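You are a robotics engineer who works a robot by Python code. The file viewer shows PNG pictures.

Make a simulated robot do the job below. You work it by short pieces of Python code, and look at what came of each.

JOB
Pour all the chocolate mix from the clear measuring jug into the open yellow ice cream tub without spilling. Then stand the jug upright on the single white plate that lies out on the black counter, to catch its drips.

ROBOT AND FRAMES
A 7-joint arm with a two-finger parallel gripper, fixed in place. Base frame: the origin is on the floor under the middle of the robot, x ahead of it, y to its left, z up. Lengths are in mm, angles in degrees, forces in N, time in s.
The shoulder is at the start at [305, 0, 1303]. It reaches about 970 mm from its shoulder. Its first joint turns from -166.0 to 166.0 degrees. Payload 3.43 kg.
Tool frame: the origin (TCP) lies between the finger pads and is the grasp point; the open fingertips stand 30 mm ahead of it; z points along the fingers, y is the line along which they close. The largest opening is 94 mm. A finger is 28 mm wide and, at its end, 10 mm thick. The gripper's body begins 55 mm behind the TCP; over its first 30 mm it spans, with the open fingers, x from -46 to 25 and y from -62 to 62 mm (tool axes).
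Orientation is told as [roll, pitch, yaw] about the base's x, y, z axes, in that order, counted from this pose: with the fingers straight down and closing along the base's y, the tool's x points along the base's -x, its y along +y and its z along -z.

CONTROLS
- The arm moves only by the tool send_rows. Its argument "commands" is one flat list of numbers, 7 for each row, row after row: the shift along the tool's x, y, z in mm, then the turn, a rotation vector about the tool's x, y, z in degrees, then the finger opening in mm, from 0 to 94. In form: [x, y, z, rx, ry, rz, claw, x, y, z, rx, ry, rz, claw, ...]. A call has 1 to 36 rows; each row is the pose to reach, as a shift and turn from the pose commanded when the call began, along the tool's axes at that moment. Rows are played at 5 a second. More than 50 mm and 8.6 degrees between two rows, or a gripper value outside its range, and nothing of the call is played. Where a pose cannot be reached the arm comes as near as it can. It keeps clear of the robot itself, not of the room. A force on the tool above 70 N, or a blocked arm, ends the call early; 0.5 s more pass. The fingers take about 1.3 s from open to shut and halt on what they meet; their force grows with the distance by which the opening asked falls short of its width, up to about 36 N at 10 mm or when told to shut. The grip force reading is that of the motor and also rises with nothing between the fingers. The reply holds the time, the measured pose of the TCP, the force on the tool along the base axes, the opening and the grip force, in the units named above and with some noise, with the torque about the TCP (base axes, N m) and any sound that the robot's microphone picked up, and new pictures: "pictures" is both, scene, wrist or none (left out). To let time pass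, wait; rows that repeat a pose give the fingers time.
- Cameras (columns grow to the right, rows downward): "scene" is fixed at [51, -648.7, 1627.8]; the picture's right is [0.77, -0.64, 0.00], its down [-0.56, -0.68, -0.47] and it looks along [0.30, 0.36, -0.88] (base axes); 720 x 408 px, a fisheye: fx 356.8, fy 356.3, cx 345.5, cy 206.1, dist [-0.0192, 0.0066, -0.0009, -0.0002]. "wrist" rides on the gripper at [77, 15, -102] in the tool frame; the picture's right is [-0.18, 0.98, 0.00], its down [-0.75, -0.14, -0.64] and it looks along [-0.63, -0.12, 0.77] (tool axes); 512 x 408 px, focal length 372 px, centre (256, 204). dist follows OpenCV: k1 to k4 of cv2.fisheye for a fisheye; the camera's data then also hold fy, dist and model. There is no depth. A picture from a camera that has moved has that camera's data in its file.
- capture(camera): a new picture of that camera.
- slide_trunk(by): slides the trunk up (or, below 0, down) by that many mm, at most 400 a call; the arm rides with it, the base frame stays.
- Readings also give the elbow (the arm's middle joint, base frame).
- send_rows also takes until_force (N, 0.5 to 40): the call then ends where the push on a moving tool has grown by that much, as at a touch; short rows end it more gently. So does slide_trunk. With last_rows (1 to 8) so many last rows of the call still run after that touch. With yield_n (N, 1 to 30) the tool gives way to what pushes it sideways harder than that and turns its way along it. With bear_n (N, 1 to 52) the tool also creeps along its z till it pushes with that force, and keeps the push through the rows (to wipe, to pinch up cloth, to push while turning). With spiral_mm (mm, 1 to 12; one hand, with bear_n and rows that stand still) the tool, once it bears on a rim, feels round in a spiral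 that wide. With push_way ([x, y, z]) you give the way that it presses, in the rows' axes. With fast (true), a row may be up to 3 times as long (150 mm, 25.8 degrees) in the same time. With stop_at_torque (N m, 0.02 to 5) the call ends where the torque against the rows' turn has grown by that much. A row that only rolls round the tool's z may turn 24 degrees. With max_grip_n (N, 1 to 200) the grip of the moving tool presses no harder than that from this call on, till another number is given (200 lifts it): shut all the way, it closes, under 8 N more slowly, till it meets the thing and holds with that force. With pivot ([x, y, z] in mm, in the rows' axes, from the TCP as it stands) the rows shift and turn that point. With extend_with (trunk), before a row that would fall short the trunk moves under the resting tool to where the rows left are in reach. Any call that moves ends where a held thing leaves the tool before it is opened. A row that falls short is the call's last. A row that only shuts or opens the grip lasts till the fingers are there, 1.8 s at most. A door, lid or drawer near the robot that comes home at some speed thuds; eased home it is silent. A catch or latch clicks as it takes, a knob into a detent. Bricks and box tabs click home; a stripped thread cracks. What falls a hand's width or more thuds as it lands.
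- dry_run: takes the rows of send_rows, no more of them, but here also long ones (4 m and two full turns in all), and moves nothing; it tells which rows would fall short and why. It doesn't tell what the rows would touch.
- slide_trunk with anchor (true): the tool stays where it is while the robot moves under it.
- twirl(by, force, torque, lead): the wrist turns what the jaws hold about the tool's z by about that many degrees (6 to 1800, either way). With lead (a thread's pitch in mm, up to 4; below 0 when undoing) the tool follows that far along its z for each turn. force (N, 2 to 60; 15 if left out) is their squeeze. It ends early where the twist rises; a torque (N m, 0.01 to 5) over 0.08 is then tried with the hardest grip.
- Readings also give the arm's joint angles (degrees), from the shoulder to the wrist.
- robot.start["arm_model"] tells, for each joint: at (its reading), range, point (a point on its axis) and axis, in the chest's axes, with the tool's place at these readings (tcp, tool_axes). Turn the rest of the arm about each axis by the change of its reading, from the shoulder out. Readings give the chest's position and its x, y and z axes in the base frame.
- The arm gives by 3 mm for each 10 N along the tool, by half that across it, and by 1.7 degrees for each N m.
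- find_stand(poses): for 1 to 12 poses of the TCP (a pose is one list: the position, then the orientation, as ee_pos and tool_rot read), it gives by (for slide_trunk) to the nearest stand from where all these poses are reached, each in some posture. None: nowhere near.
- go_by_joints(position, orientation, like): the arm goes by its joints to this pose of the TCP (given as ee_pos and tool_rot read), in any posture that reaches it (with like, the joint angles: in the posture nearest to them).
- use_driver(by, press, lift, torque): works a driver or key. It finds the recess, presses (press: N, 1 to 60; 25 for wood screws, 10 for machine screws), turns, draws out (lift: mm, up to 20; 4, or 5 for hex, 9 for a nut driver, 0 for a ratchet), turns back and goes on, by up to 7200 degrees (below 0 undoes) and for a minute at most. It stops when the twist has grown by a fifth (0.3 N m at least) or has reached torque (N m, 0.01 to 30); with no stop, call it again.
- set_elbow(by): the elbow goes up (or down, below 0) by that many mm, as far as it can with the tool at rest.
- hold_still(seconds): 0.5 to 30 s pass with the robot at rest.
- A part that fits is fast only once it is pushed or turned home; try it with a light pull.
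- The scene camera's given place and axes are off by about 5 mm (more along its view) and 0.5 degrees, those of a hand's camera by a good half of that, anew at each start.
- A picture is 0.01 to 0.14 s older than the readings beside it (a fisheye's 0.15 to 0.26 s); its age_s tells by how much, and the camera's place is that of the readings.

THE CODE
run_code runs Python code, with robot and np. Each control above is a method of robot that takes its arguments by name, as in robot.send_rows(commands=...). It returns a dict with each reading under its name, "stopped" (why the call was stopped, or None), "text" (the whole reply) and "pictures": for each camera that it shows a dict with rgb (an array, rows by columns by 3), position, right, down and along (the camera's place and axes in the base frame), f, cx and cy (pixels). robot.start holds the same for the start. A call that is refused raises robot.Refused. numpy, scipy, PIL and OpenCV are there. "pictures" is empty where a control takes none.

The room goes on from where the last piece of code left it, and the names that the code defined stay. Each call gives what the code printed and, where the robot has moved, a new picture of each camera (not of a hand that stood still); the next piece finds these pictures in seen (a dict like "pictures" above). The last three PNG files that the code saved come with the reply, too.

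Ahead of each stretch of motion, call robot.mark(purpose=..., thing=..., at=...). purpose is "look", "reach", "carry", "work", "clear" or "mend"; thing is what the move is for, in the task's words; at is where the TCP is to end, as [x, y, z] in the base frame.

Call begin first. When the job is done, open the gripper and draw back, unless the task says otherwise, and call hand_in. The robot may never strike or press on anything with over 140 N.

Request:
begin()

```text
The code runs in /workdir/runs/start0.
clock: 0.0
ee_pos: [-125.1, -375.2, 1322.9]
tool_rot: [0.1, -0.1, -0.1]
ft_force: [-0.2, 1.1, 0.4]
ft_torque: [0.0, 0.0, 0.01]
grip_width: 93.7
grip_force: 0.0
joint angles: [97.3, 106.6, 76.0, 85.0, 74.1, 104.8, -6.4]
elbow: [219.4, -376.0, 1426.5]
trunk travel left (down, up): [-418.0, 72.0]
chest position: [305.0, 0.1, 1301.5]
chest axes: [[1.0, 0.0, -0.0007], [0.0, 1.0, 0.0008], [0.0007, -0.0008, 1.0]]
at 0 s; pictures: scene, wrist
```

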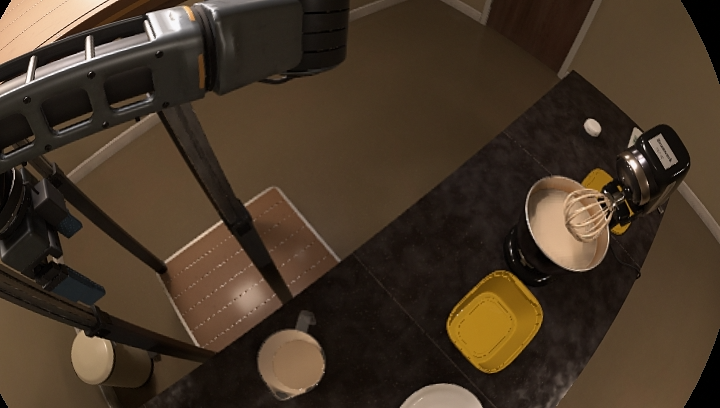

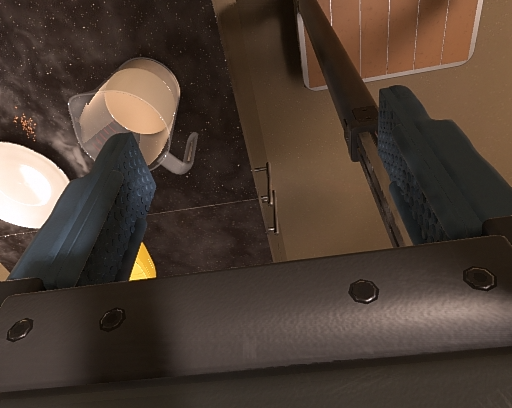

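```python
import numpy as np, cv2
from PIL import Image
s=robot.start
for k,v in s.items():
    if k!='pictures': print(k,':',v)
for c,p in s['pictures'].items():
    print(c,{k:v for k,v in p.items() if k!='rgb'})
    im=Image.fromarray(p['rgb']); im=im.resize((im.width*2,im.height*2),Image.LANCZOS)
    a=np.array(im).astype(float)/255
    Image.fromarray((a**0.7*255).astype('uint8')).save(f'{c}_0.png')
```

```text
stopped : None
text : clock: 0.0
ee_pos: [-125.1, -375.2, 1322.9]
tool_rot: [0.1, -0.1, -0.1]
ft_force: [-0.2, 1.1, 0.4]
ft_torque: [0.0, 0.0, 0.01]
grip_width: 93.7
grip_force: 0.0
joint angles: [97.3, 106.6, 76.0, 85.0, 74.1, 104.8, -6.4]
elbow: [219.4, -376.0, 1426.5]
trunk travel left (down, up): [-418.0, 72.0]
chest position: [305.0, 0.1, 1301.5]
chest axes: [[1.0, 0.0, -0.0007], [0.0, 1.0, 0.0008], [0.0007, -0.0008, 1.0]]
clock : 0.0
ee_pos : [-125.1, -375.2, 1322.9]
tool_rot : [0.1, -0.1, -0.1]
ft_force : [-0.2, 1.1, 0.4]
ft_torque : [0.0, 0.0, 0.01]
grip_width : 93.7
grip_force : 0.0
joint angles : [97.3, 106.6, 76.0, 85.0, 74.1, 104.8, -6.4]
elbow : [219.4, -376.0, 1426.5]
trunk travel left (down, up) : [-418.0, 72.0]
chest position : [305.0, 0.1, 1301.5]
chest axes : [[1.0, 0.0, -0.0007], [0.0, 1.0, 0.0008], [0.0007, -0.0008, 1.0]]
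arm_model : {'at': [97.26, 106.62, 75.97, 85.03, 74.06, 104.83, -6.41], 'range': [[-164.0, 164.0], [-84.0, 124.0], [-147.0, 147.0], [2.0, 147.0], [-164.0, 164.0], [-115.0, 115.0], [-172.0, 172.0]], 'point': [[-1.0, 1.1, 101.1], [-0.9, 1.1, 1.1], [-15.6, -113.8, 35.7], [-87.0, -374.3, 125.6], [-198.3, -399.5, 165.1], [-431.6, -373.1, 227.2], [-431.6, -373.1, 157.2]], 'axis': [[0.0007, -0.0008, -1.0], [-0.992, 0.1263, -0.0008], [-0.1212, -0.9503, 0.2866], [-0.2749, -0.2453, -0.9296], [-0.9607, 0.1085, 0.2555], [-0.1122, -0.9937, 0.0], [0.0006, -0.0001, -1.0]], 'slides': [False, False, False, False, False, False, False], 'tcp': [-431.5, -373.2, 22.2], 'tool_axes': [[-1.0, 0.0005, -0.0006], [0.0005, 1.0, -0.0001], [0.0006, -0.0001, -1.0]]}
scene {'position': array([  51. , -648.7, 1627.8]), 'right': array([ 0.7708, -0.6371,  0.    ]), 'down': array([-0.5625, -0.6805, -0.4696]), 'along': array([ 0.2992,  0.362 , -0.8829]), 'f': 356.8, 'cx': 345.5, 'cy': 206.1, 'fy': 356.3, 'dist': array([-0.0192,  0.0066, -0.0009, -0.0002]), 'model': 'fisheye', 'age_s': 0.21}
wrist {'position': array([-200.6, -361.5, 1424.5]), 'right': array([0.1838, 0.983 , 0.0016]), 'down': array([ 0.7542, -0.1421,  0.6412]), 'along': array([ 0.6304, -0.1166, -0.7674]), 'f': 372.3, 'cx': 256.0, 'cy': 204.0, 'age_s': 0.103}
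at 0 s; pictures: scene_0.png, wrist_0.png
```

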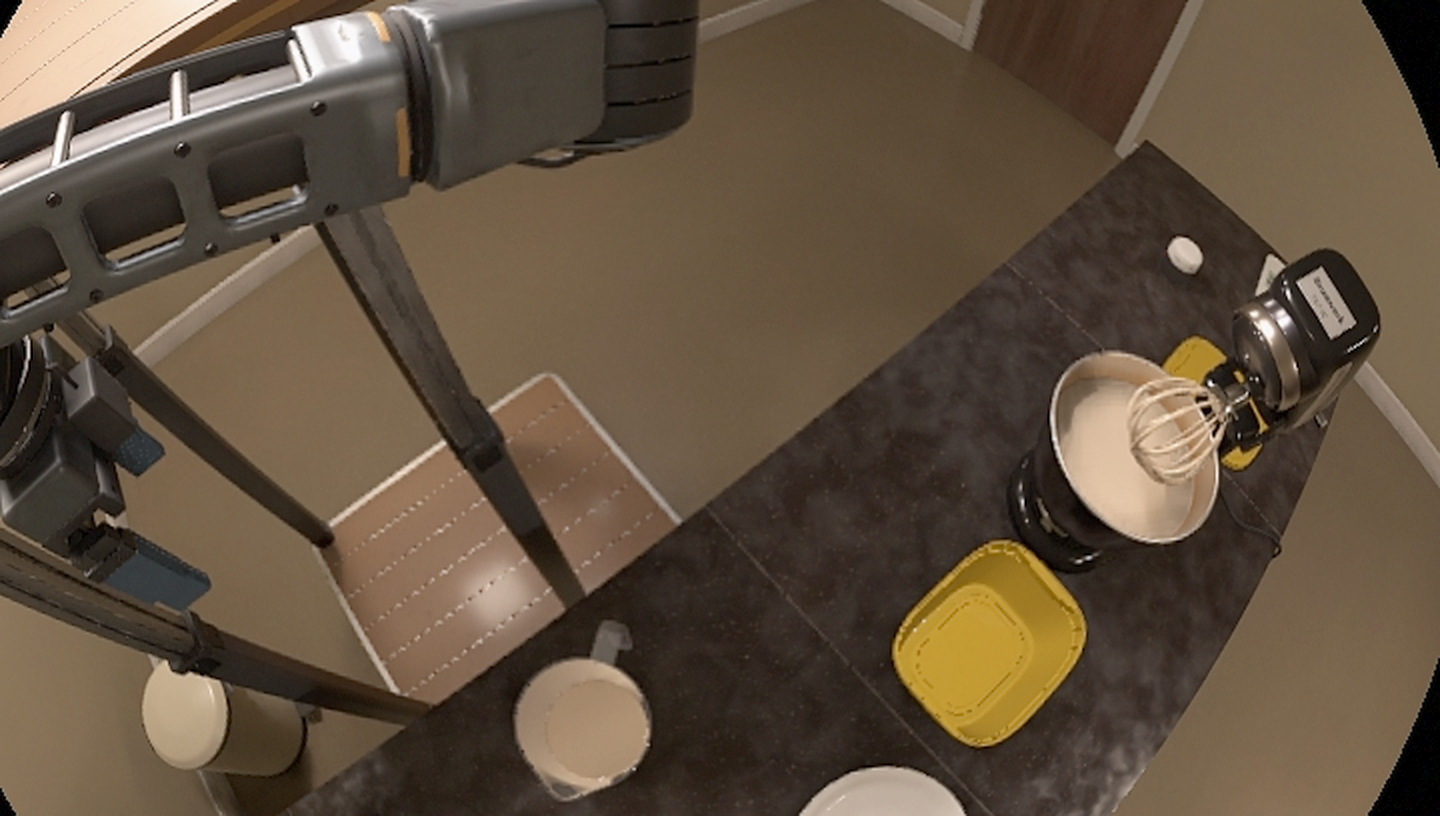

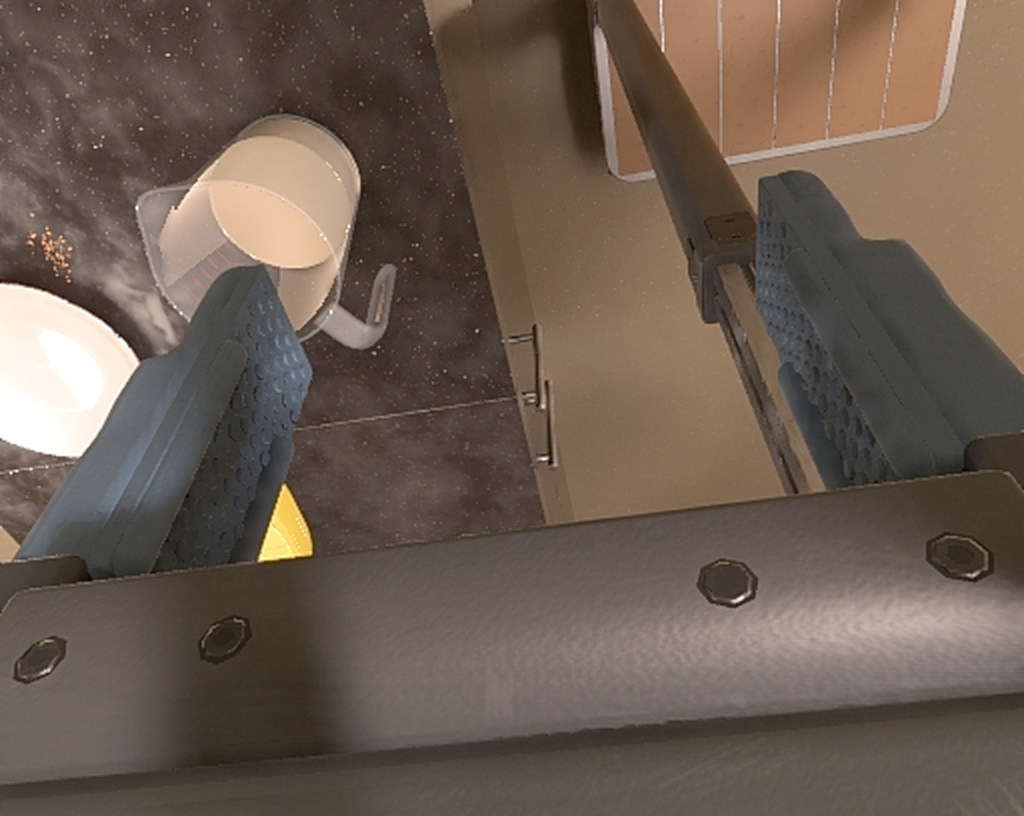

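```python
from scipy.spatial.transform import Rotation as Rot
from scipy.optimize import least_squares
def ray(p,u,v):
    if p.get('model')=='fisheye':
        K=np.array([[p['f'],0,p['cx']],[0,p['fy'],p['cy']],[0,0,1]])
        x,y=cv2.fisheye.undistortPoints(np.array([[[u,v]]],float),K,np.array(p['dist'],float))[0,0]
    else:
        x=(u-p['cx'])/p['f'];y=(v-p['cy'])/p['f']
    d=x*np.array(p['right'])+y*np.array(p['down'])+np.array(p['along'])
    return np.array(p['position'],float),d/np.linalg.norm(d)
def proj(p,P):
    P=np.atleast_2d(np.array(P,float))-p['position']
    c=np.stack([P@p['right'],P@p['down'],P@p['along']],1)
    if p.get('model')=='fisheye':
        r=np.hypot(c[:,0],c[:,1]);th=np.arctan2(r,c[:,2]);k=p['dist']
        td=th*(1+k[0]*th**2+k[1]*th**4+k[2]*th**6+k[3]*th**8)
        return np.stack([p['cx']+p['f']*td*c[:,0]/r,p['cy']+p['fy']*td*c[:,1]/r],1)
    return np.stack([p['cx']+p['f']*c[:,0]/c[:,2],p['cy']+p['f']*c[:,1]/c[:,2]],1)
def onz(p,u,v,z):
    o,d=ray(p,u,v);return o+d*(z-o[2])/d[2]
def tri(*obs):
    A=np.zeros((3,3));b=np.zeros(3);rs=[ray(*o) for o in obs]
    for o,d in rs:
        M=np.eye(3)-np.outer(d,d);A+=M;b+=M@o
    X=np.linalg.solve(A,b)
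    return X,[np.linalg.norm(np.cross(X-o,d)) for o,d in rs]
def crop(p,box,sc,name,gam=0.7,pts=None,grid=True):
    x0,y0,x1,y1=box
    a=p['rgb'][y0:y1,x0:x1].astype(np.float32)/255
    a=cv2.resize(a,None,fx=sc,fy=sc,interpolation=cv2.INTER_CUBIC).clip(0,1)
    a=np.ascontiguousarray((a**gam*255).astype('uint8'))
    if grid:
        st=10 if sc>=5 else 20 if sc>=3 else 50
        for x in range((x0//st+1)*st,x1,st):
            X=int((x-x0+.5)*sc);cv2.line(a,(X,0),(X,8),(0,255,0),1);cv2.putText(a,str(x),(X-12,20),0,0.4,(0,255,0),1)
        for y in range((y0//st+1)*st,y1,st):
            Y=int((y-y0+.5)*sc);cv2.line(a,(0,Y),(8,Y),(0,255,0),1);cv2.putText(a,str(y),(10,Y+4),0,0.4,(0,255,0),1)
    if pts is not None:
        for u,v in pts:
            cv2.circle(a,(int((u-x0+.5)*sc),int((v-y0+.5)*sc)),1,(0,255,255),-1)
    Image.fromarray(a).save(name)
S0=s['pictures']['scene'];W0=s['pictures']['wrist']
# average several stills to lower noise
def avg(cam,n=6):
    ps=[robot.capture(camera=cam)['pictures'][cam] for i in range(n)]
    p=dict(ps[-1]);p['rgb']=np.mean([q['rgb'].astype(float) for q in ps],0).round().astype('uint8')
    for k in ['position','right','down','along']: p[k]=np.mean([q[k] for q in ps],0)
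    return p
S0=avg('scene');W0=avg('wrist')
crop(S0,(235,290,355,408),8,'a.png')
crop(W0,(50,40,220,200),6,'b.png')
crop(S0,(380,250,580,408),5,'c.png')
print({k:v for k,v in W0.items() if k!='rgb'})
```

```text
{'position': array([-200.6, -361.5, 1424.5]), 'right': array([0.1838, 0.983 , 0.0016]), 'down': array([ 0.7542, -0.1421,  0.6412]), 'along': array([ 0.6304, -0.1166, -0.7674]), 'f': 372.3, 'cx': 256.0, 'cy': 204.0, 'age_s': 0.103}
at 0 s; pictures: a.png, b.png, c.png
```

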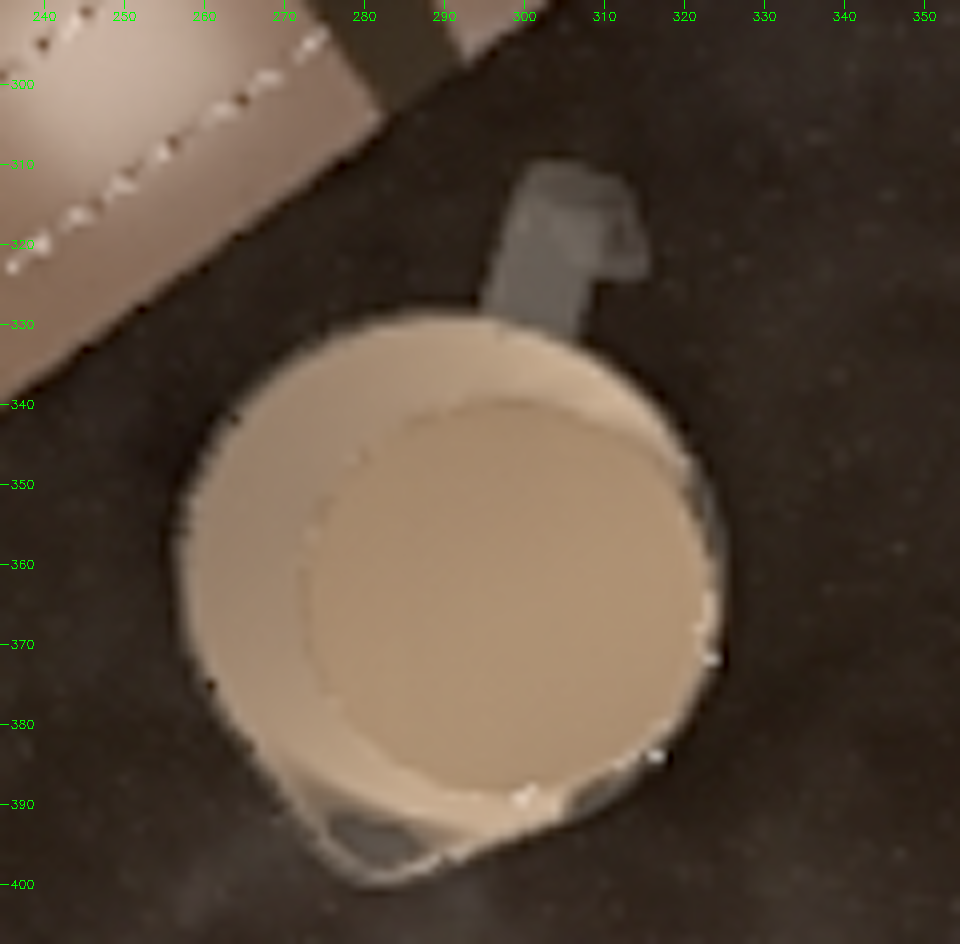

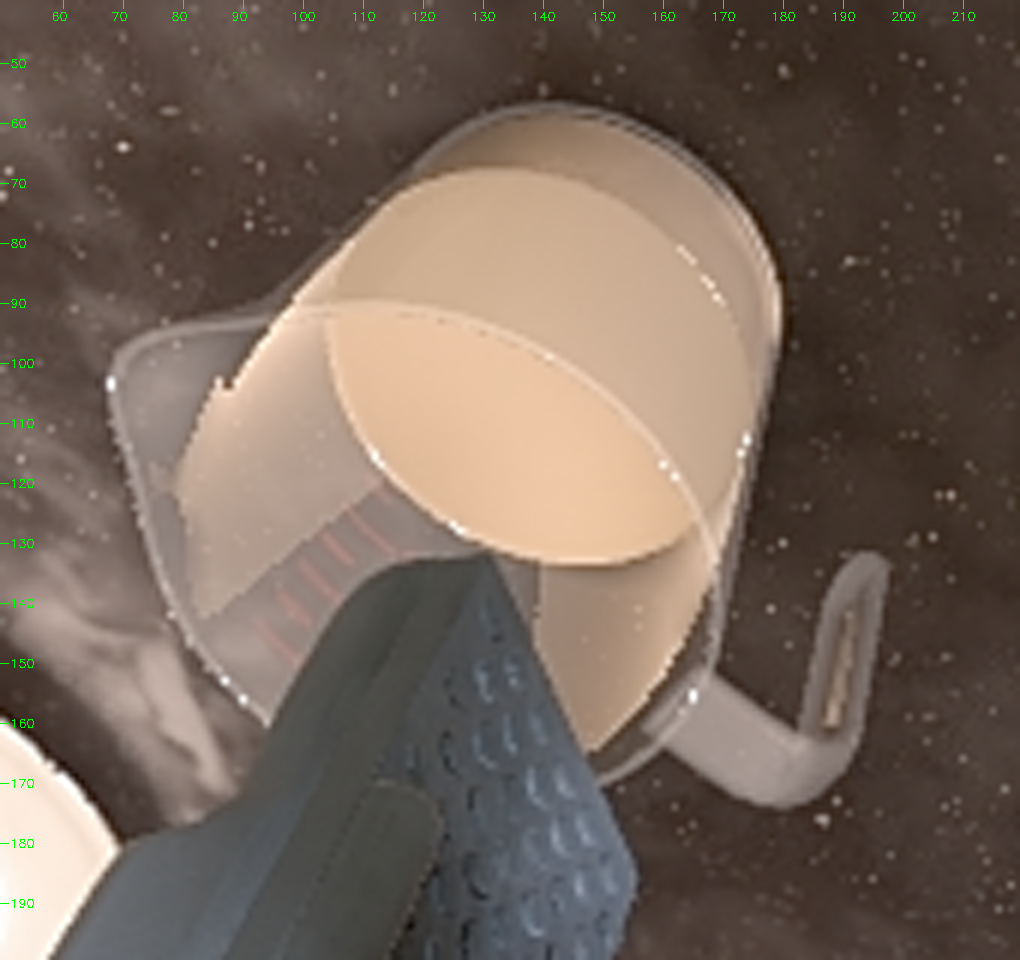

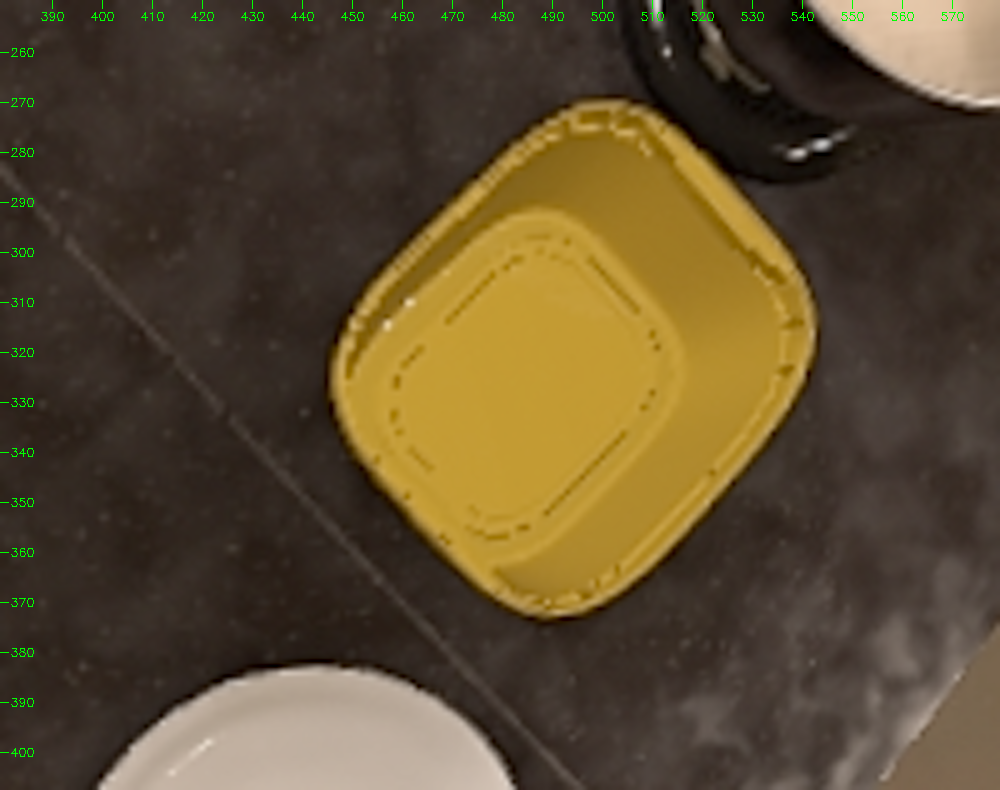

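```python
print('spout',tri((S0,281,399.5),(W0,68.5,99)))
print('handle tip',tri((S0,311,321),(W0,194,133)))
print('handle knee',tri((S0,304,314),(W0,184,168)))
print('handle root',tri((S0,300.5,330),(W0,163,158)))
print('seam/edge',tri((S0,353.5,254),(W0,257,199)))
crop(S0,(320,220,400,290),8,'a.png',gam=.5)
crop(W0,(220,150,300,240),8,'b.png')
crop(W0,(0,100,170,300),5,'c.png',gam=1.2)
```

```text
spout (array([ -57.84112512, -610.41311992, 1010.06005369]), [np.float64(1.0363006903250511), np.float64(1.036300690325149)])
handle tip (array([  72.52379906, -510.97804271,  894.4529493 ]), [np.float64(2.0133970852264245), np.float64(2.01339708522639)])
handle knee (array([  68.33898112, -511.72659737,  997.80412401]), [np.float64(0.6693397214291027), np.float64(0.6693397214291378)])
handle root (array([  45.05081401, -532.35507604, 1002.60933214]), [np.float64(1.2096300084142328), np.float64(1.2096300084140812)])
seam/edge (array([ 244.87210323, -442.57636933,  866.79579481]), [np.float64(0.7841953289059697), np.float64(0.7841953289060641)])
at 0 s; pictures: a.png, b.png, c.png
```

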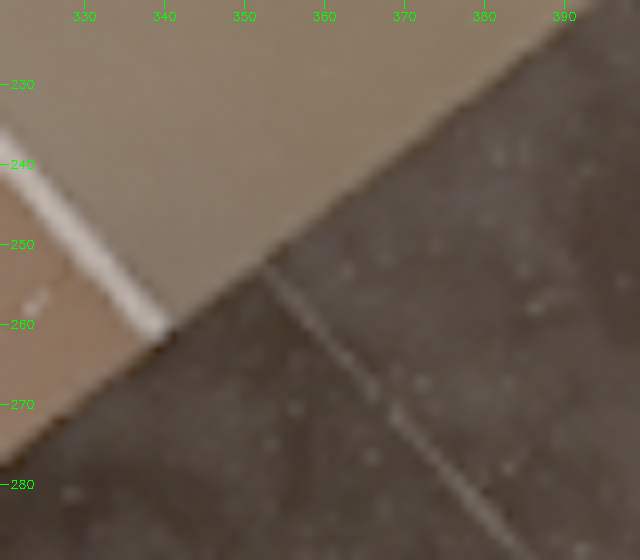

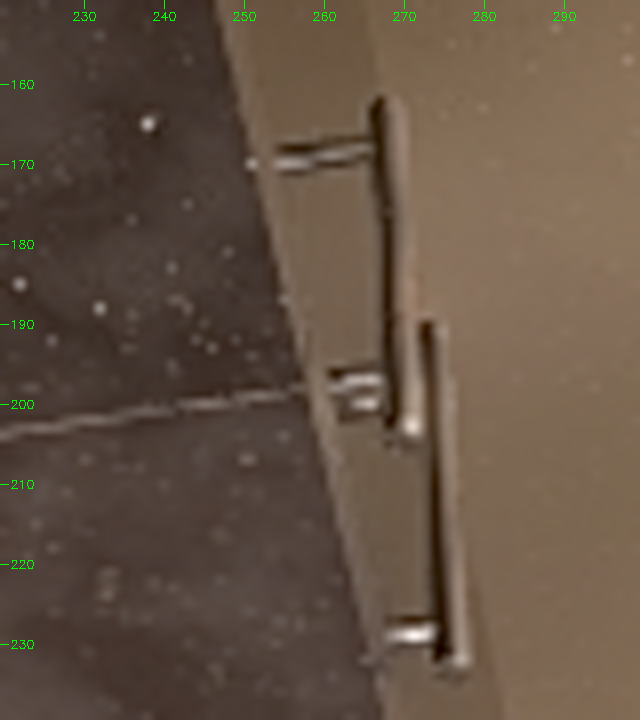

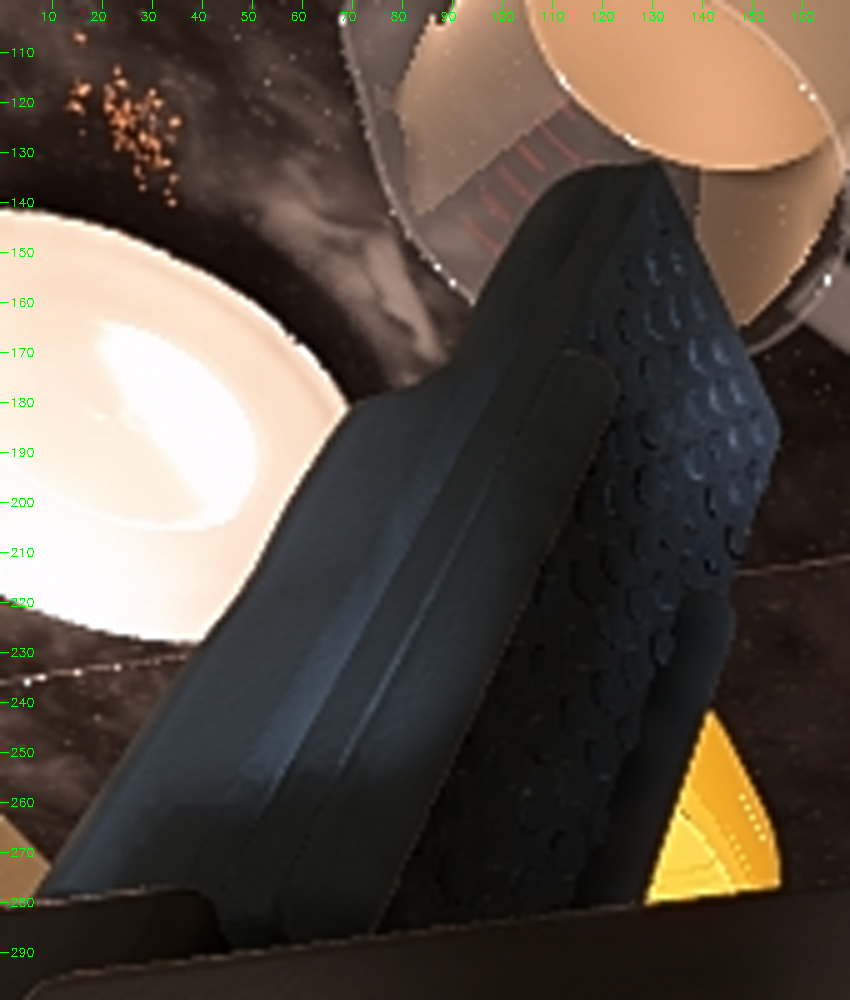

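```python
print('seam/edge',tri((S0,352.5,252.5),(W0,258,197.7)))
def fitc(obs,x0,fixz=None):
    def res(x):
        z=x[2] if fixz is None else fixz
        return [np.hypot(*(onz(p,u,v,z)[:2]-x[:2]))-x[3] for p,pts in obs for u,v in pts]+[1e-4*(x[2]-x0[2])]
    r=least_squares(res,x0);return r.x.round(1),np.round(r.fun,1)
A=lambda pts:[(235+x/8-.5,290+y/8-.5) for x,y in pts]
B=lambda pts:[(50+x/6-.5,40+y/6-.5) for x,y in pts]
rimS=A([(175,550),(195,470),(240,405),(310,345),(430,310),(600,352),(680,430),(728,560),(715,660),(660,755),(205,680)])
rimW=B([(420,312),(550,355),(670,460),(720,570),(712,665),(660,745),(610,780),(245,702),(190,640)])
print('rim',fitc([(S0,rimS),(W0,rimW)],[0,-570,1010,58]))
liqS=A([(303,590),(330,495),(400,425),(510,398),(600,420),(330,690),(400,765),(490,792)])
liqW=B([(328,320),(345,250),(420,183),(510,168),(620,195),(710,275),(755,380),(740,480),(680,545),(590,567),(460,530),(370,450)])
print('liq',fitc([(S0,liqS),(W0,liqW)],[0,-570,920,50]))
baseW=B([(430,150),(490,112),(550,100),(640,122),(720,178),(770,250),(785,310)])
for z in (860,867,874):print('base',z,fitc([(W0,baseW)],[0,-570,920,50],z))
C=lambda pts:[(380+x/5-.5,250+y/5-.5) for x,y in pts]
D=lambda pts:[(0+x/5-.5,100+y/5-.5) for x,y in pts]
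plS=C([(98,788),(150,730),(230,682),(320,664),(410,682),(480,730),(517,788)])
plW=D([(2,208),(100,225),(200,272),(290,335),(345,400),(2,597),(100,630),(195,641)])
print('plate',fitc([(S0,plS),(W0,plW)],[130,-780,890,90]))
tub=C([(330,380),(350,310),(440,215),(540,122),(610,97),(670,115),(740,190),(800,260),(818,330),(795,410),(720,500),(630,585),(555,619),(490,595),(410,520),(350,445)])
for z in (930,945,960): print(z,np.array([onz(S0,u,v,z)[:2] for u,v in tub]).round().tolist())
for z in (930,945,960): print(z,np.array([onz(W0,u,v,z)[:2] for u,v in D([(712,712),(745,775),(775,835),(781,880)])]).round().tolist())
print('floor',np.array([onz(S0,u,v,870)[:2] for u,v in C([(540,208),(590,228),(670,320),(683,360),(660,420),(560,530),(500,565),(470,245),(360,370)])]).round().tolist())
```

```text
seam/edge (array([ 244.85298576, -439.2109691 ,  865.01865216]), [np.float64(0.8484742752953538), np.float64(0.848474275295404)])
rim (array([  -2.3, -567.2, 1012.3,   58.8]), array([ 1.1,  1.1,  0.3,  0.8,  0.7,  1.2,  0.9,  0.9,  0.3,  0. , -0.7,
       -0.7, -0.3, -0.3, -0.3, -1.3, -1.7, -1.3, -0.6, -0.1,  0. ]))
liq (array([  -2.2, -567.4,  917. ,   50.8]), array([-0. ,  0.2,  0.5,  0.3,  0.4, -0.6, -0.3, -1.4,  0.5,  0.9,  0.6,
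        0.1,  0.7, -0.5, -0.8, -0.6,  0.3,  0.1, -0.4,  0.1, -0. ]))
base 860 (array([   1.5, -571.7,  920. ,   51.1]), array([-0.2, -0.1,  0.5, -0.2, -0.3,  0.1,  0.1,  0. ]))
base 867 (array([  -1. , -569.1,  920. ,   50.5]), array([-0.1, -0.1,  0.5, -0.2, -0.3,  0.1,  0.1,  0. ]))
base 874 (array([  -3.5, -566.5,  920. ,   49.8]), array([-0.1, -0.1,  0.5, -0.2, -0.3,  0.1,  0.1,  0. ]))
plate (array([ 125.9, -859.5,  886.8,   99.3]), array([ 1. ,  0.3,  0.2,  0.4,  0.3,  0.7,  0.7, -0.1,  0.7, -1.1, -0.4,
       -0.9,  0.8, -0.8, -1.8, -0. ]))
930 [[269.0, -698.0], [296.0, -683.0], [353.0, -681.0], [417.0, -684.0], [451.0, -700.0], [467.0, -726.0], [466.0, -773.0], [464.0, -817.0], [447.0, -845.0], [412.0, -860.0], [357.0, -859.0], [302.0, -853.0], [269.0, -839.0], [257.0, -810.0], [254.0, -763.0], [257.0, -723.0]]
945 [[264.0, -697.0], [290.0, -682.0], [347.0, -680.0], [409.0, -683.0], [442.0, -698.0], [458.0, -724.0], [457.0, -771.0], [455.0, -813.0], [438.0, -840.0], [404.0, -855.0], [351.0, -855.0], [297.0, -849.0], [265.0, -834.0], [252.0, -807.0], [249.0, -761.0], [252.0, -722.0]]
960 [[260.0, -696.0], [285.0, -681.0], [340.0, -680.0], [402.0, -683.0], [434.0, -697.0], [449.0, -722.0], [448.0, -768.0], [447.0, -809.0], [430.0, -836.0], [396.0, -851.0], [344.0, -850.0], [292.0, -844.0], [260.0, -830.0], [248.0, -804.0], [245.0, -758.0], [248.0, -720.0]]
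930 [[257.0, -666.0], [293.0, -666.0], [329.0, -667.0], [356.0, -675.0]]
945 [[244.0, -657.0], [278.0, -657.0], [313.0, -658.0], [339.0, -665.0]]
960 [[230.0, -647.0], [263.0, -648.0], [297.0, -649.0], [322.0, -656.0]]
floor [[418.0, -716.0], [429.0, -740.0], [427.0, -799.0], [418.0, -817.0], [389.0, -828.0], [318.0, -827.0], [287.0, -818.0], [380.0, -704.0], [301.0, -708.0]]
at 0 s; pictures: none, as the robot has not moved
```

```python
print('clamp',tri((S0,241,222),(W0,362,125)))
print('tub rim in wrist',[ (z,onz(W0,*D([(690,830)])[0],z).round()) for z in (920,935,950)])
for nm,uv in dict(foot2=(163,270),mat1=(275,187),mat2=(160,268),bin=(95,360)).items(): print(nm,onz(S0,*uv,0).round())
print('mat wrist',onz(W0,307,90,0).round(),onz(W0,472,60,0).round())
for nm,uv in dict(bowlL=(526,215),bowlB=(575,271),bowlT=(555,177),bowlR=(609,240),whisk=(566,212),head=(620,165),head2=(690,160),base=(512,265)).items():
    print(nm,[onz(S0,*uv,z).round().tolist() for z in (880,1050,1100,1200,1300)])
crop(S0,(480,100,720,300),4,'a.png',gam=.6)
crop(S0,(0,60,360,408),3,'b.png',gam=.55)
am=s['arm_model']
AX=np.array(am['axis']);AX/=np.linalg.norm(AX,axis=1)[:,None];PT=np.array(am['point']);Q0=np.array(am['at']);RNG=np.array(am['range'])
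def fk(q,ch=np.array([305,0.1,1301.5])):
    R=np.eye(3);t=np.zeros(3);pts=[]
    for i in range(7):
        pts.append(R@PT[i]+t)
        Ri=Rot.from_rotvec(AX[i]*np.radians(q[i]-Q0[i])).as_matrix()
        t=t+R@(PT[i]-Ri@PT[i]);R=R@Ri
    return R@np.array(am['tcp'])+t+ch,R@np.array(am['tool_axes']).T,np.array(pts)+ch
for q4 in (2,10,20,30,40,60,85):
    q=Q0.copy();q[3]=q4;p,R,pts=fk(q);print(q4,np.linalg.norm(pts[5]-pts[1]))
print(fk([0,0,0,0,0,0,0]))
```

```text
clamp (array([  79.89740503, -256.0469096 ,  943.86041929]), [np.float64(2.9925770962129614), np.float64(2.9925770962129787)])
tub rim in wrist [(920, array([ 330., -707.,  920.])), (935, array([ 314., -696.,  935.])), (950, array([ 299., -686.,  950.]))]
foot2 [-373.  334.    0.]
mat1 [384. 352.   0.]
mat2 [-383.  355.    0.]
bin [-1003.   151.     0.]
mat wrist [ 427. -270.    0.] [425. 353.   0.]
bowlL [[646.0, -658.0, 880.0], [511.0, -656.0, 1050.0], [471.0, -656.0, 1100.0], [392.0, -654.0, 1200.0], [312.0, -653.0, 1300.0]]
bowlB [[635.0, -858.0, 880.0], [502.0, -810.0, 1050.0], [463.0, -796.0, 1100.0], [385.0, -768.0, 1200.0], [307.0, -740.0, 1300.0]]
bowlT [[827.0, -651.0, 880.0], [650.0, -651.0, 1050.0], [598.0, -650.0, 1100.0], [495.0, -650.0, 1200.0], [391.0, -650.0, 1300.0]]
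bowlR [[805.0, -895.0, 880.0], [633.0, -839.0, 1050.0], [583.0, -823.0, 1100.0], [482.0, -790.0, 1200.0], [381.0, -757.0, 1300.0]]
whisk [[756.0, -739.0, 880.0], [596.0, -719.0, 1050.0], [549.0, -713.0, 1100.0], [454.0, -700.0, 1200.0], [360.0, -688.0, 1300.0]]
head [[1104.0, -802.0, 880.0], [864.0, -768.0, 1050.0], [794.0, -757.0, 1100.0], [653.0, -737.0, 1200.0], [513.0, -716.0, 1300.0]]
head2 [[1540.0, -1083.0, 880.0], [1202.0, -984.0, 1050.0], [1102.0, -955.0, 1100.0], [903.0, -897.0, 1200.0], [704.0, -839.0, 1300.0]]
base [[508.0, -716.0, 880.0], [404.0, -701.0, 1050.0], [374.0, -696.0, 1100.0], [312.0, -687.0, 1200.0], [251.0, -678.0, 1300.0]]
2 761.2758224044209
10 763.9472492094447
20 762.0714393112828
30 754.416629928967
40 741.0417224800588
60 697.5869433349054
85 613.8364312675836
(array([3.04545447e+02, 3.03044693e-01, 3.37570831e+02]), array([[-9.99999951e-01, -1.54556244e-04,  8.26986032e-04],
       [-1.55155657e-04,  9.99999800e-01, -7.97080296e-04],
       [-8.26812712e-04, -7.97508331e-04, -9.99999525e-01]]), array([[3.04000000e+02, 1.20000000e+00, 1.40260000e+03],
       [3.03986850e+02, 1.13964974e+00, 1.30259997e+03],
       [3.04008890e+02, 1.00063196e+00, 1.18170646e+03],
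       [3.43218575e+02, 8.30500767e-01, 8.99744067e+02],
       [3.04282794e+02, 6.79080484e-01, 7.85433254e+02],
       [3.04399378e+02, 5.50694253e-01, 5.42570680e+02],
       [3.04414747e+02, 4.97138053e-01, 4.72570702e+02]]))
at 0 s; pictures: a.png, b.png
```

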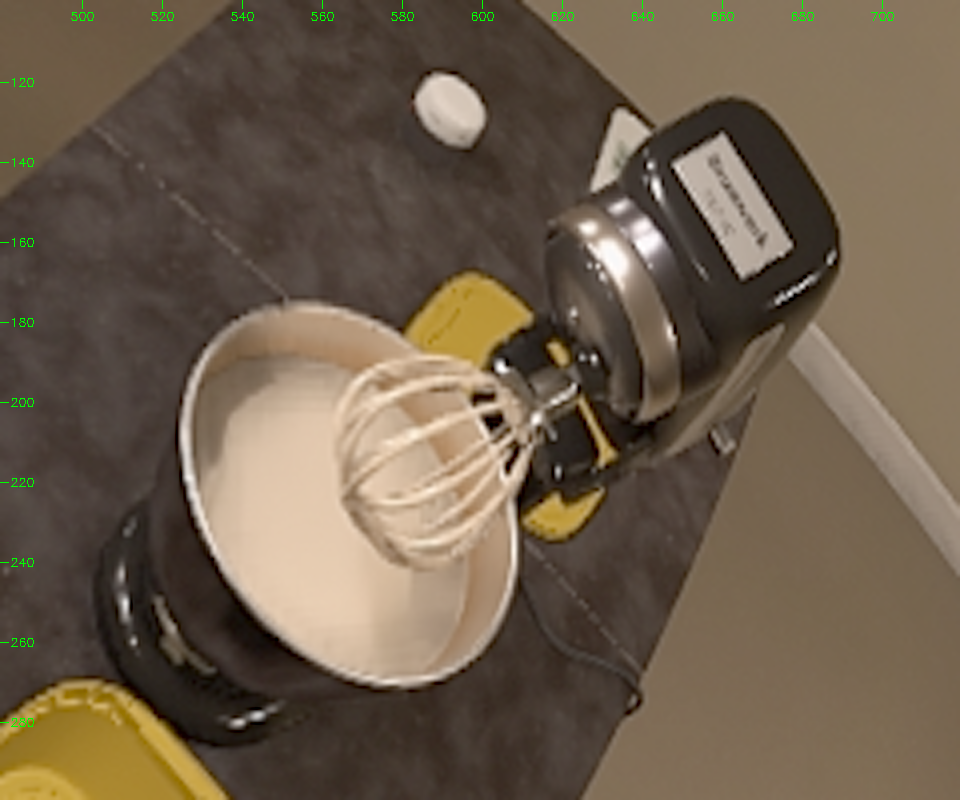

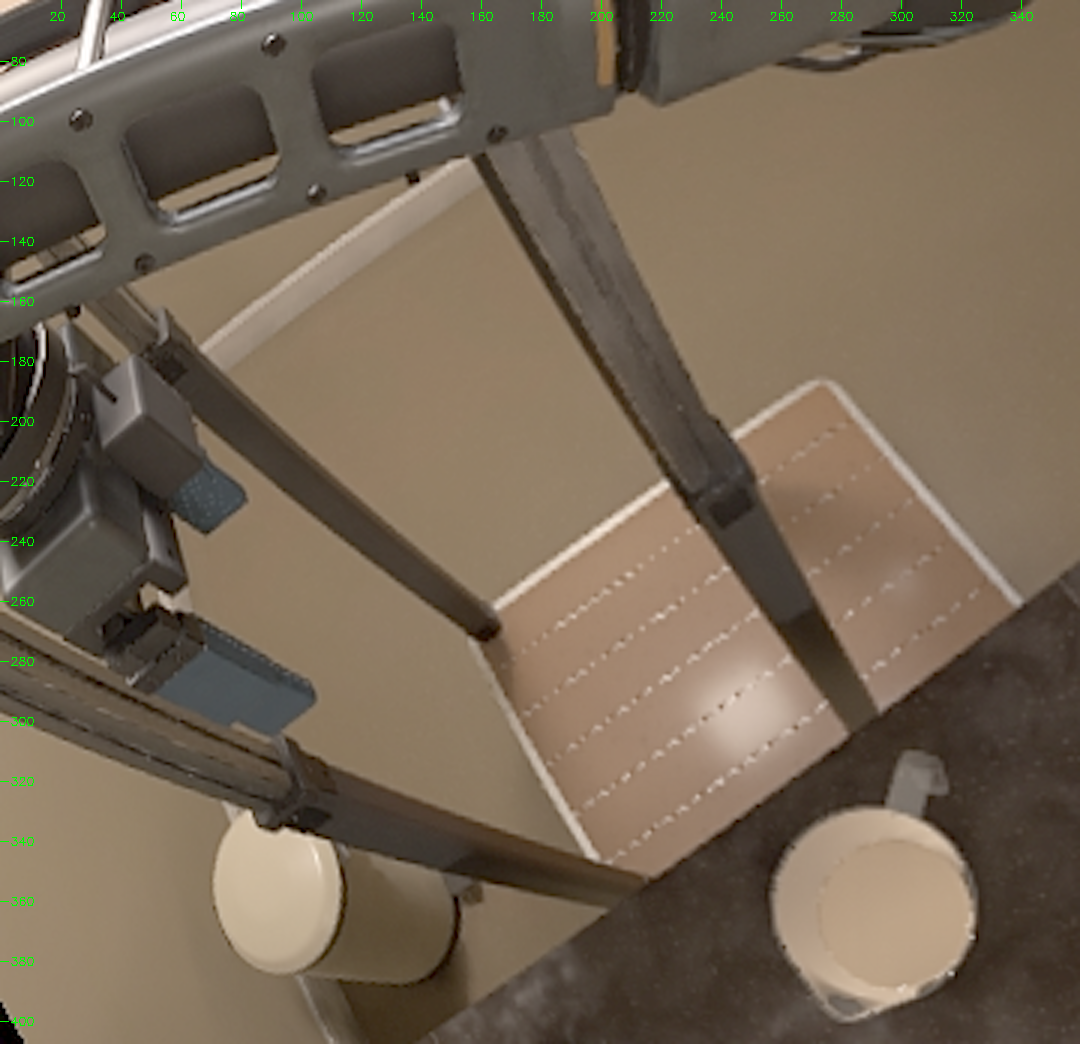

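```python
E=lambda pts:[(480+x/4-.5,100+y/4-.5) for x,y in pts]
bowl=E([(180,440),(200,350),(290,300),(380,330),(517,540),(495,635),(400,688),(300,655),(215,545)])
for z in (1000,1030,1060,1090): print(z,fitc([(S0,bowl)],[600,-750,z,100],z)[0])
base=E([(140,505),(105,555),(95,610),(115,670),(190,738),(240,745),(285,720),(310,690)])
print(fitc([(S0,base)],[600,-750,880,100],880))
for nm,uv in dict(whisktip=(345,490),whiskL=(380,365),whiskR=(430,568),hub=(530,410),plan=(600,320),label=(733,205),top=(800,160),col=(560,430),neck=(640,450)).items():
    print(nm,[onz(S0,*E([uv])[0],z).round().tolist() for z in (1000,1050,1100,1150,1200,1250,1300)])
print('post1',[onz(S0,*uv,944).round() for uv in [(232,222),(250,215),(238,234)]])
print('post3',onz(S0,98,322,944).round(),'post2',onz(S0,57,178,944).round())
```

```text
1000 [ 632.2 -744.  1000.   121.4]
1030 [ 604.4 -739.5 1030.   115.6]
1060 [ 576.6 -734.9 1060.   109.8]
1090 [ 548.8 -730.4 1090.   104. ]
(array([ 575.4, -736.7,  880. ,   82.9]), array([ 1.3, -1.6,  0.4, -0.5,  0.5,  1.3, -1.4, -0. ,  0. ]))
whisktip [[620.0, -738.0, 1000.0], [575.0, -731.0, 1050.0], [529.0, -724.0, 1100.0], [484.0, -717.0, 1150.0], [439.0, -710.0, 1200.0], [393.0, -703.0, 1250.0], [348.0, -696.0, 1300.0]]
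whiskL [[716.0, -710.0, 1000.0], [663.0, -706.0, 1050.0], [610.0, -701.0, 1100.0], [557.0, -696.0, 1150.0], [504.0, -691.0, 1200.0], [451.0, -686.0, 1250.0], [398.0, -681.0, 1300.0]]
whiskR [[626.0, -809.0, 1000.0], [580.0, -796.0, 1050.0], [535.0, -783.0, 1100.0], [489.0, -770.0, 1150.0], [443.0, -758.0, 1200.0], [397.0, -745.0, 1250.0], [351.0, -732.0, 1300.0]]
hub [[790.0, -811.0, 1000.0], [731.0, -798.0, 1050.0], [672.0, -785.0, 1100.0], [613.0, -772.0, 1150.0], [554.0, -759.0, 1200.0], [495.0, -746.0, 1250.0], [437.0, -733.0, 1300.0]]
plan [[918.0, -825.0, 1000.0], [849.0, -811.0, 1050.0], [780.0, -797.0, 1100.0], [711.0, -783.0, 1150.0], [642.0, -769.0, 1200.0], [573.0, -755.0, 1250.0], [504.0, -741.0, 1300.0]]
label [[1188.0, -890.0, 1000.0], [1097.0, -871.0, 1050.0], [1007.0, -852.0, 1100.0], [916.0, -833.0, 1150.0], [825.0, -813.0, 1200.0], [735.0, -794.0, 1250.0], [644.0, -775.0, 1300.0]]
top [[1354.0, -943.0, 1000.0], [1250.0, -919.0, 1050.0], [1146.0, -896.0, 1100.0], [1043.0, -872.0, 1150.0], [939.0, -849.0, 1200.0], [835.0, -826.0, 1250.0], [731.0, -802.0, 1300.0]]
col [[798.0, -836.0, 1000.0], [739.0, -821.0, 1050.0], [679.0, -807.0, 1100.0], [620.0, -792.0, 1150.0], [560.0, -777.0, 1200.0], [501.0, -762.0, 1250.0], [441.0, -747.0, 1300.0]]
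neck [[848.0, -897.0, 1000.0], [785.0, -877.0, 1050.0], [721.0, -858.0, 1100.0], [658.0, -838.0, 1150.0], [594.0, -818.0, 1200.0], [531.0, -798.0, 1250.0], [467.0, -778.0, 1300.0]]
post1 [array([  65., -240.,  944.]), array([ 107., -252.,  944.]), array([  61., -273.,  944.])]
post3 [-339. -241.  944.] post2 [-331.  264.  944.]
at 0 s; pictures: none, as the robot has not moved
```

```python
for a,b in [((720,132),(793,240)),((672,168),(745,280))]:
    P,Q=[onz(S0,*E([x])[0],1300) for x in (a,b)]
    d=Q-P;print(P.round(),Q.round(),np.linalg.norm(d),np.degrees(np.arctan2(d[1],d[0]))+90)
# rectified view of the counter
def ortho(p,z,xr,yr,sc=1.0):
    xs=np.arange(xr[0],xr[1],1/sc);ys=np.arange(yr[1],yr[0],-1/sc)
    X,Y=np.meshgrid(xs,ys);uv=proj(p,np.stack([X.ravel(),Y.ravel(),np.full(X.size,z)],1)).astype('float32')
    a=cv2.remap(p['rgb'],uv[:,0].reshape(X.shape),uv[:,1].reshape(X.shape),cv2.INTER_CUBIC)
    a=np.ascontiguousarray(((a/255.)**.65*255).astype('uint8'))
    for x in range(int(np.ceil(xr[0]/100))*100,xr[1],100): cv2.putText(a,'|'+str(x),(int((x-xr[0])*sc),12),0,.4,(0,255,0))
    for y in range(int(np.ceil(yr[0]/100))*100,yr[1],100): cv2.putText(a,'_'+str(y),(0,int((yr[1]-y)*sc)),0,.4,(0,255,0))
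    return a
Image.fromarray(ortho(S0,867,(-200,1300),(-1100,-400),0.9)).save('a.png')
# virtual pinhole view on the mixer, upright
def view(p,target,f,w,h):
    al=np.array(target,float)-p['position'];al/=np.linalg.norm(al);r=np.cross(al,[0,0,1]);r/=np.linalg.norm(r);d=np.cross(al,r)
    U,V=np.meshgrid((np.arange(w)-w/2)/f,(np.arange(h)-h/2)/f)
    P=p['position']+500*(al+U.reshape(-1,1)*r+V.reshape(-1,1)*d);uv=proj(p,P).astype('float32')
    a=cv2.remap(p['rgb'],uv[:,0].reshape(U.shape),uv[:,1].reshape(U.shape),cv2.INTER_CUBIC)
    return dict(rgb=((a/255.)**.6*255).astype('uint8'),position=p['position'],right=r,down=d,along=al,f=f,cx=w/2,cy=h/2)
V=view(S0,(600,-750,1080),1300,700,950);Image.fromarray(V['rgb']).save('b.png')
# capacity against tilt
g=np.mgrid[-60:60:1.,-60:60:1.,4:145:1.].reshape(3,-1).T+.5
g=g[np.hypot(g[:,0],g[:,1])<48+9*g[:,2]/145]
print('vol',(g[:,2]<50).sum()/1000)
for th in range(45,95,5):
    t=np.radians(th);h=-g[:,0]*np.sin(t)+g[:,2]*np.cos(t)
    lip=max(-69*np.sin(t)+145*np.cos(t),-55*np.sin(t)+115*np.cos(t))
    print(th,(h<-69*np.sin(t)+145*np.cos(t)).sum()/1000,(h<lip).sum()/1000,(h<-57*np.sin(t)+145*np.cos(t)).sum()/1000)
```

```text
[ 687. -755. 1300.] [ 665. -811. 1300.] 59.65069203115343 -21.059974933983924
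[ 627. -740. 1300.] [ 606. -793. 1300.] 57.215572805432366 -21.820017702082694
vol 356.764
45 590.978 590.978 695.092
50 482.708 482.708 606.746
55 363.746 363.746 498.848
60 254.672 254.672 386.64
65 161.034 161.034 282.572
70 84.796 107.254 189.776
75 29.774 62.444 110.85
80 1.568 26.63 47.168
85 0.0 3.138 5.1
90 0.0 0.496 0.0
at 0 s; pictures: a.png, b.png
```

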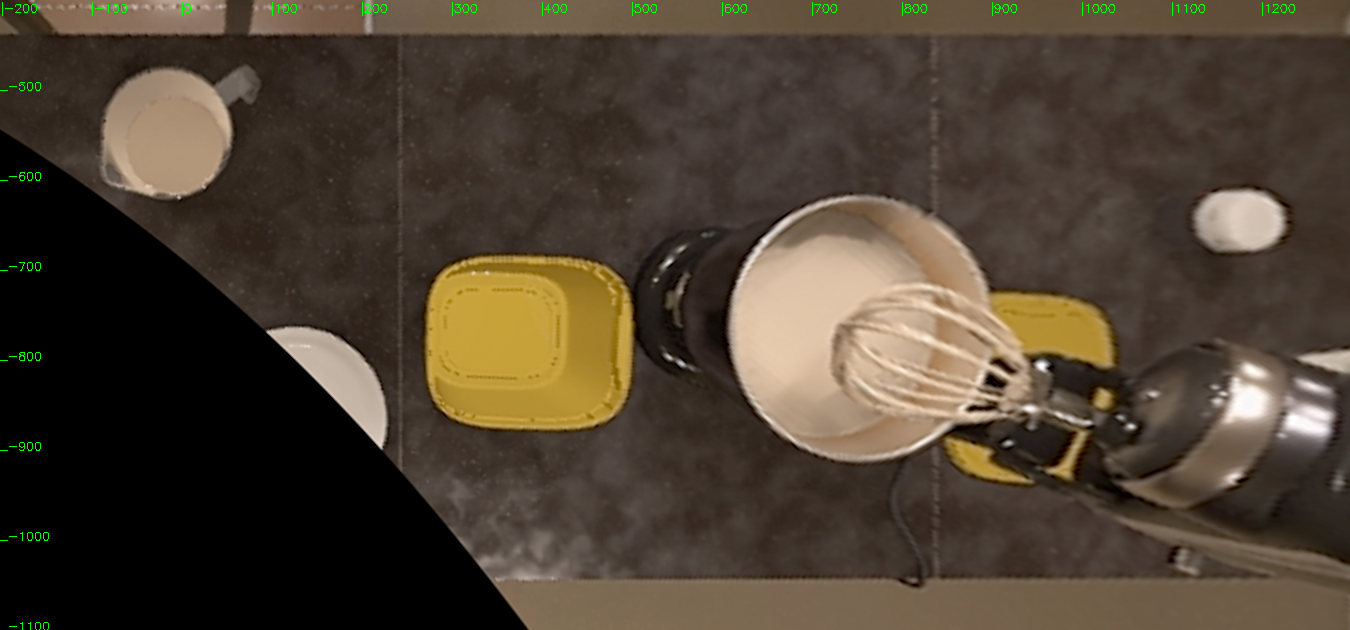

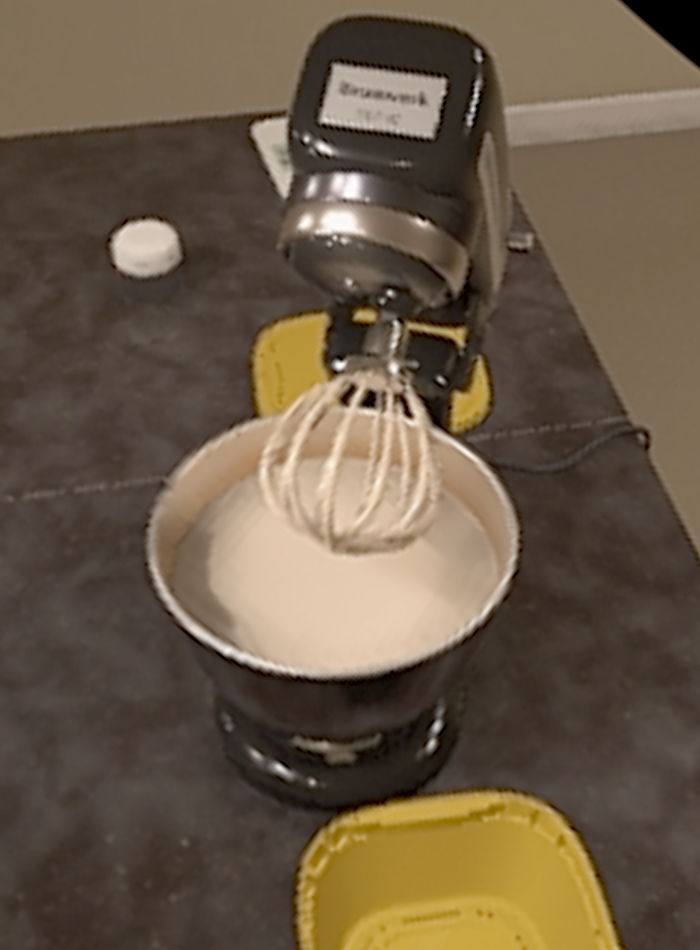

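```python
JC=np.array([-2.2,-567.3,867.]);ha=np.radians(38.2)
U=np.array([np.cos(ha),np.sin(ha),0]);N=np.array([-np.sin(ha),np.cos(ha),0]);Z=np.array([0,0,1.])
def onplane(p,u,v,P0,n):
    o,d=ray(p,u,v);return o+d*((P0-o)@n)/(d@n)
loc=lambda P:np.array([(P-JC)@U,(P-JC)@N,P[2]]).round(1)
for nm,uv,n in [('far top root',(645,725),-10.5),('far top',(735,793),-10.5),('far knee',(790,808),-10.5),('far knee2',(835,782),-10.5),('outer',(860,742),-10.5),('outer low',(890,575),-10.5),('near bot root',(715,678),10.5),('near inner knee',(798,735),10.5),('near inner low',(830,590),10.5),('tip',(865,552),10.5),('outer low near',(890,575),10.5),('outer near',(860,742),10.5)]:
    print(nm,loc(onplane(W0,*B([uv])[0],JC+n*N,N)))
for uv,z in [((480,312),1005),((577,340),1005),((505,220),1005),((592,282),1005),((528,165),985),((620,180),985),((650,272),900),((645,230),900)]:
    print(uv,loc(onz(S0,*A([uv])[0],z)))
print('spout',loc(onz(S0,*A([(372,884)])[0],1011)))
print('rim scene only',fitc([(S0,rimS)],[0,-570,1012,58],1012)[0])
crop(W0,(150,120,210,185),15,'a.png',gam=.8)
crop(S0,(285,300,325,340),20,'b.png',gam=.6)
def Rtool(psi,th):
    # psi: heading of the fingers when level; th: pitch downward
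    p,t=np.radians(psi),np.radians(th);h=np.array([np.cos(p),np.sin(p),0])
    z=h*np.cos(t)-Z*np.sin(t);x=h*np.sin(t)+Z*np.cos(t)
    return np.stack([x,np.cross(z,x),z],1)
RD=np.diag([-1.,1,-1])
def rpy2R(r): return Rot.from_euler('xyz',r,degrees=True).as_matrix()@RD
def R2rpy(R): return Rot.from_matrix(R@RD.T).as_euler('xyz',degrees=True)
print(R2rpy(Rtool(180,90)),R2rpy(Rtool(218,5)))
```

```text
far top root [  53.5  -10.5 1002.3]
far top [  78.   -10.5 1005.7]
far knee [ 91.7 -10.5 998.9]
far knee2 [101.1 -10.5 979.3]
outer [105.1 -10.5 958.1]
outer low [102.6 -10.5 877.7]
near bot root [  58.5   10.5 1002.6]
near inner knee [  80.6   10.5 1003.3]
near inner low [ 78.8  10.5 940.9]
tip [ 85.1  10.5 914.3]
outer low near [ 93.3  10.5 916.6]
outer near [ 95.6  10.5 991.3]
(480, 312) [  59.7    9.  1005. ]
(577, 340) [  58.8  -13.3 1005. ]
(505, 220) [  81.3    8.7 1005. ]
(592, 282) [  72.3  -13.3 1005. ]
(528, 165) [ 98.1  10.2 985. ]
(620, 180) [ 99.6 -11.2 985. ]
(650, 272) [ 91.9 -13.1 900. ]
(645, 230) [102.4  -9.3 900. ]
spout [-7.010e+01  2.000e-01  1.011e+03]
rim scene only [  -1.8 -566.7 1012.    59.2]
[ 0.0000000e+00  0.0000000e+00 -7.0167093e-15] [ 0. 85. 38.]
at 0 s; pictures: a.png, b.png
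```

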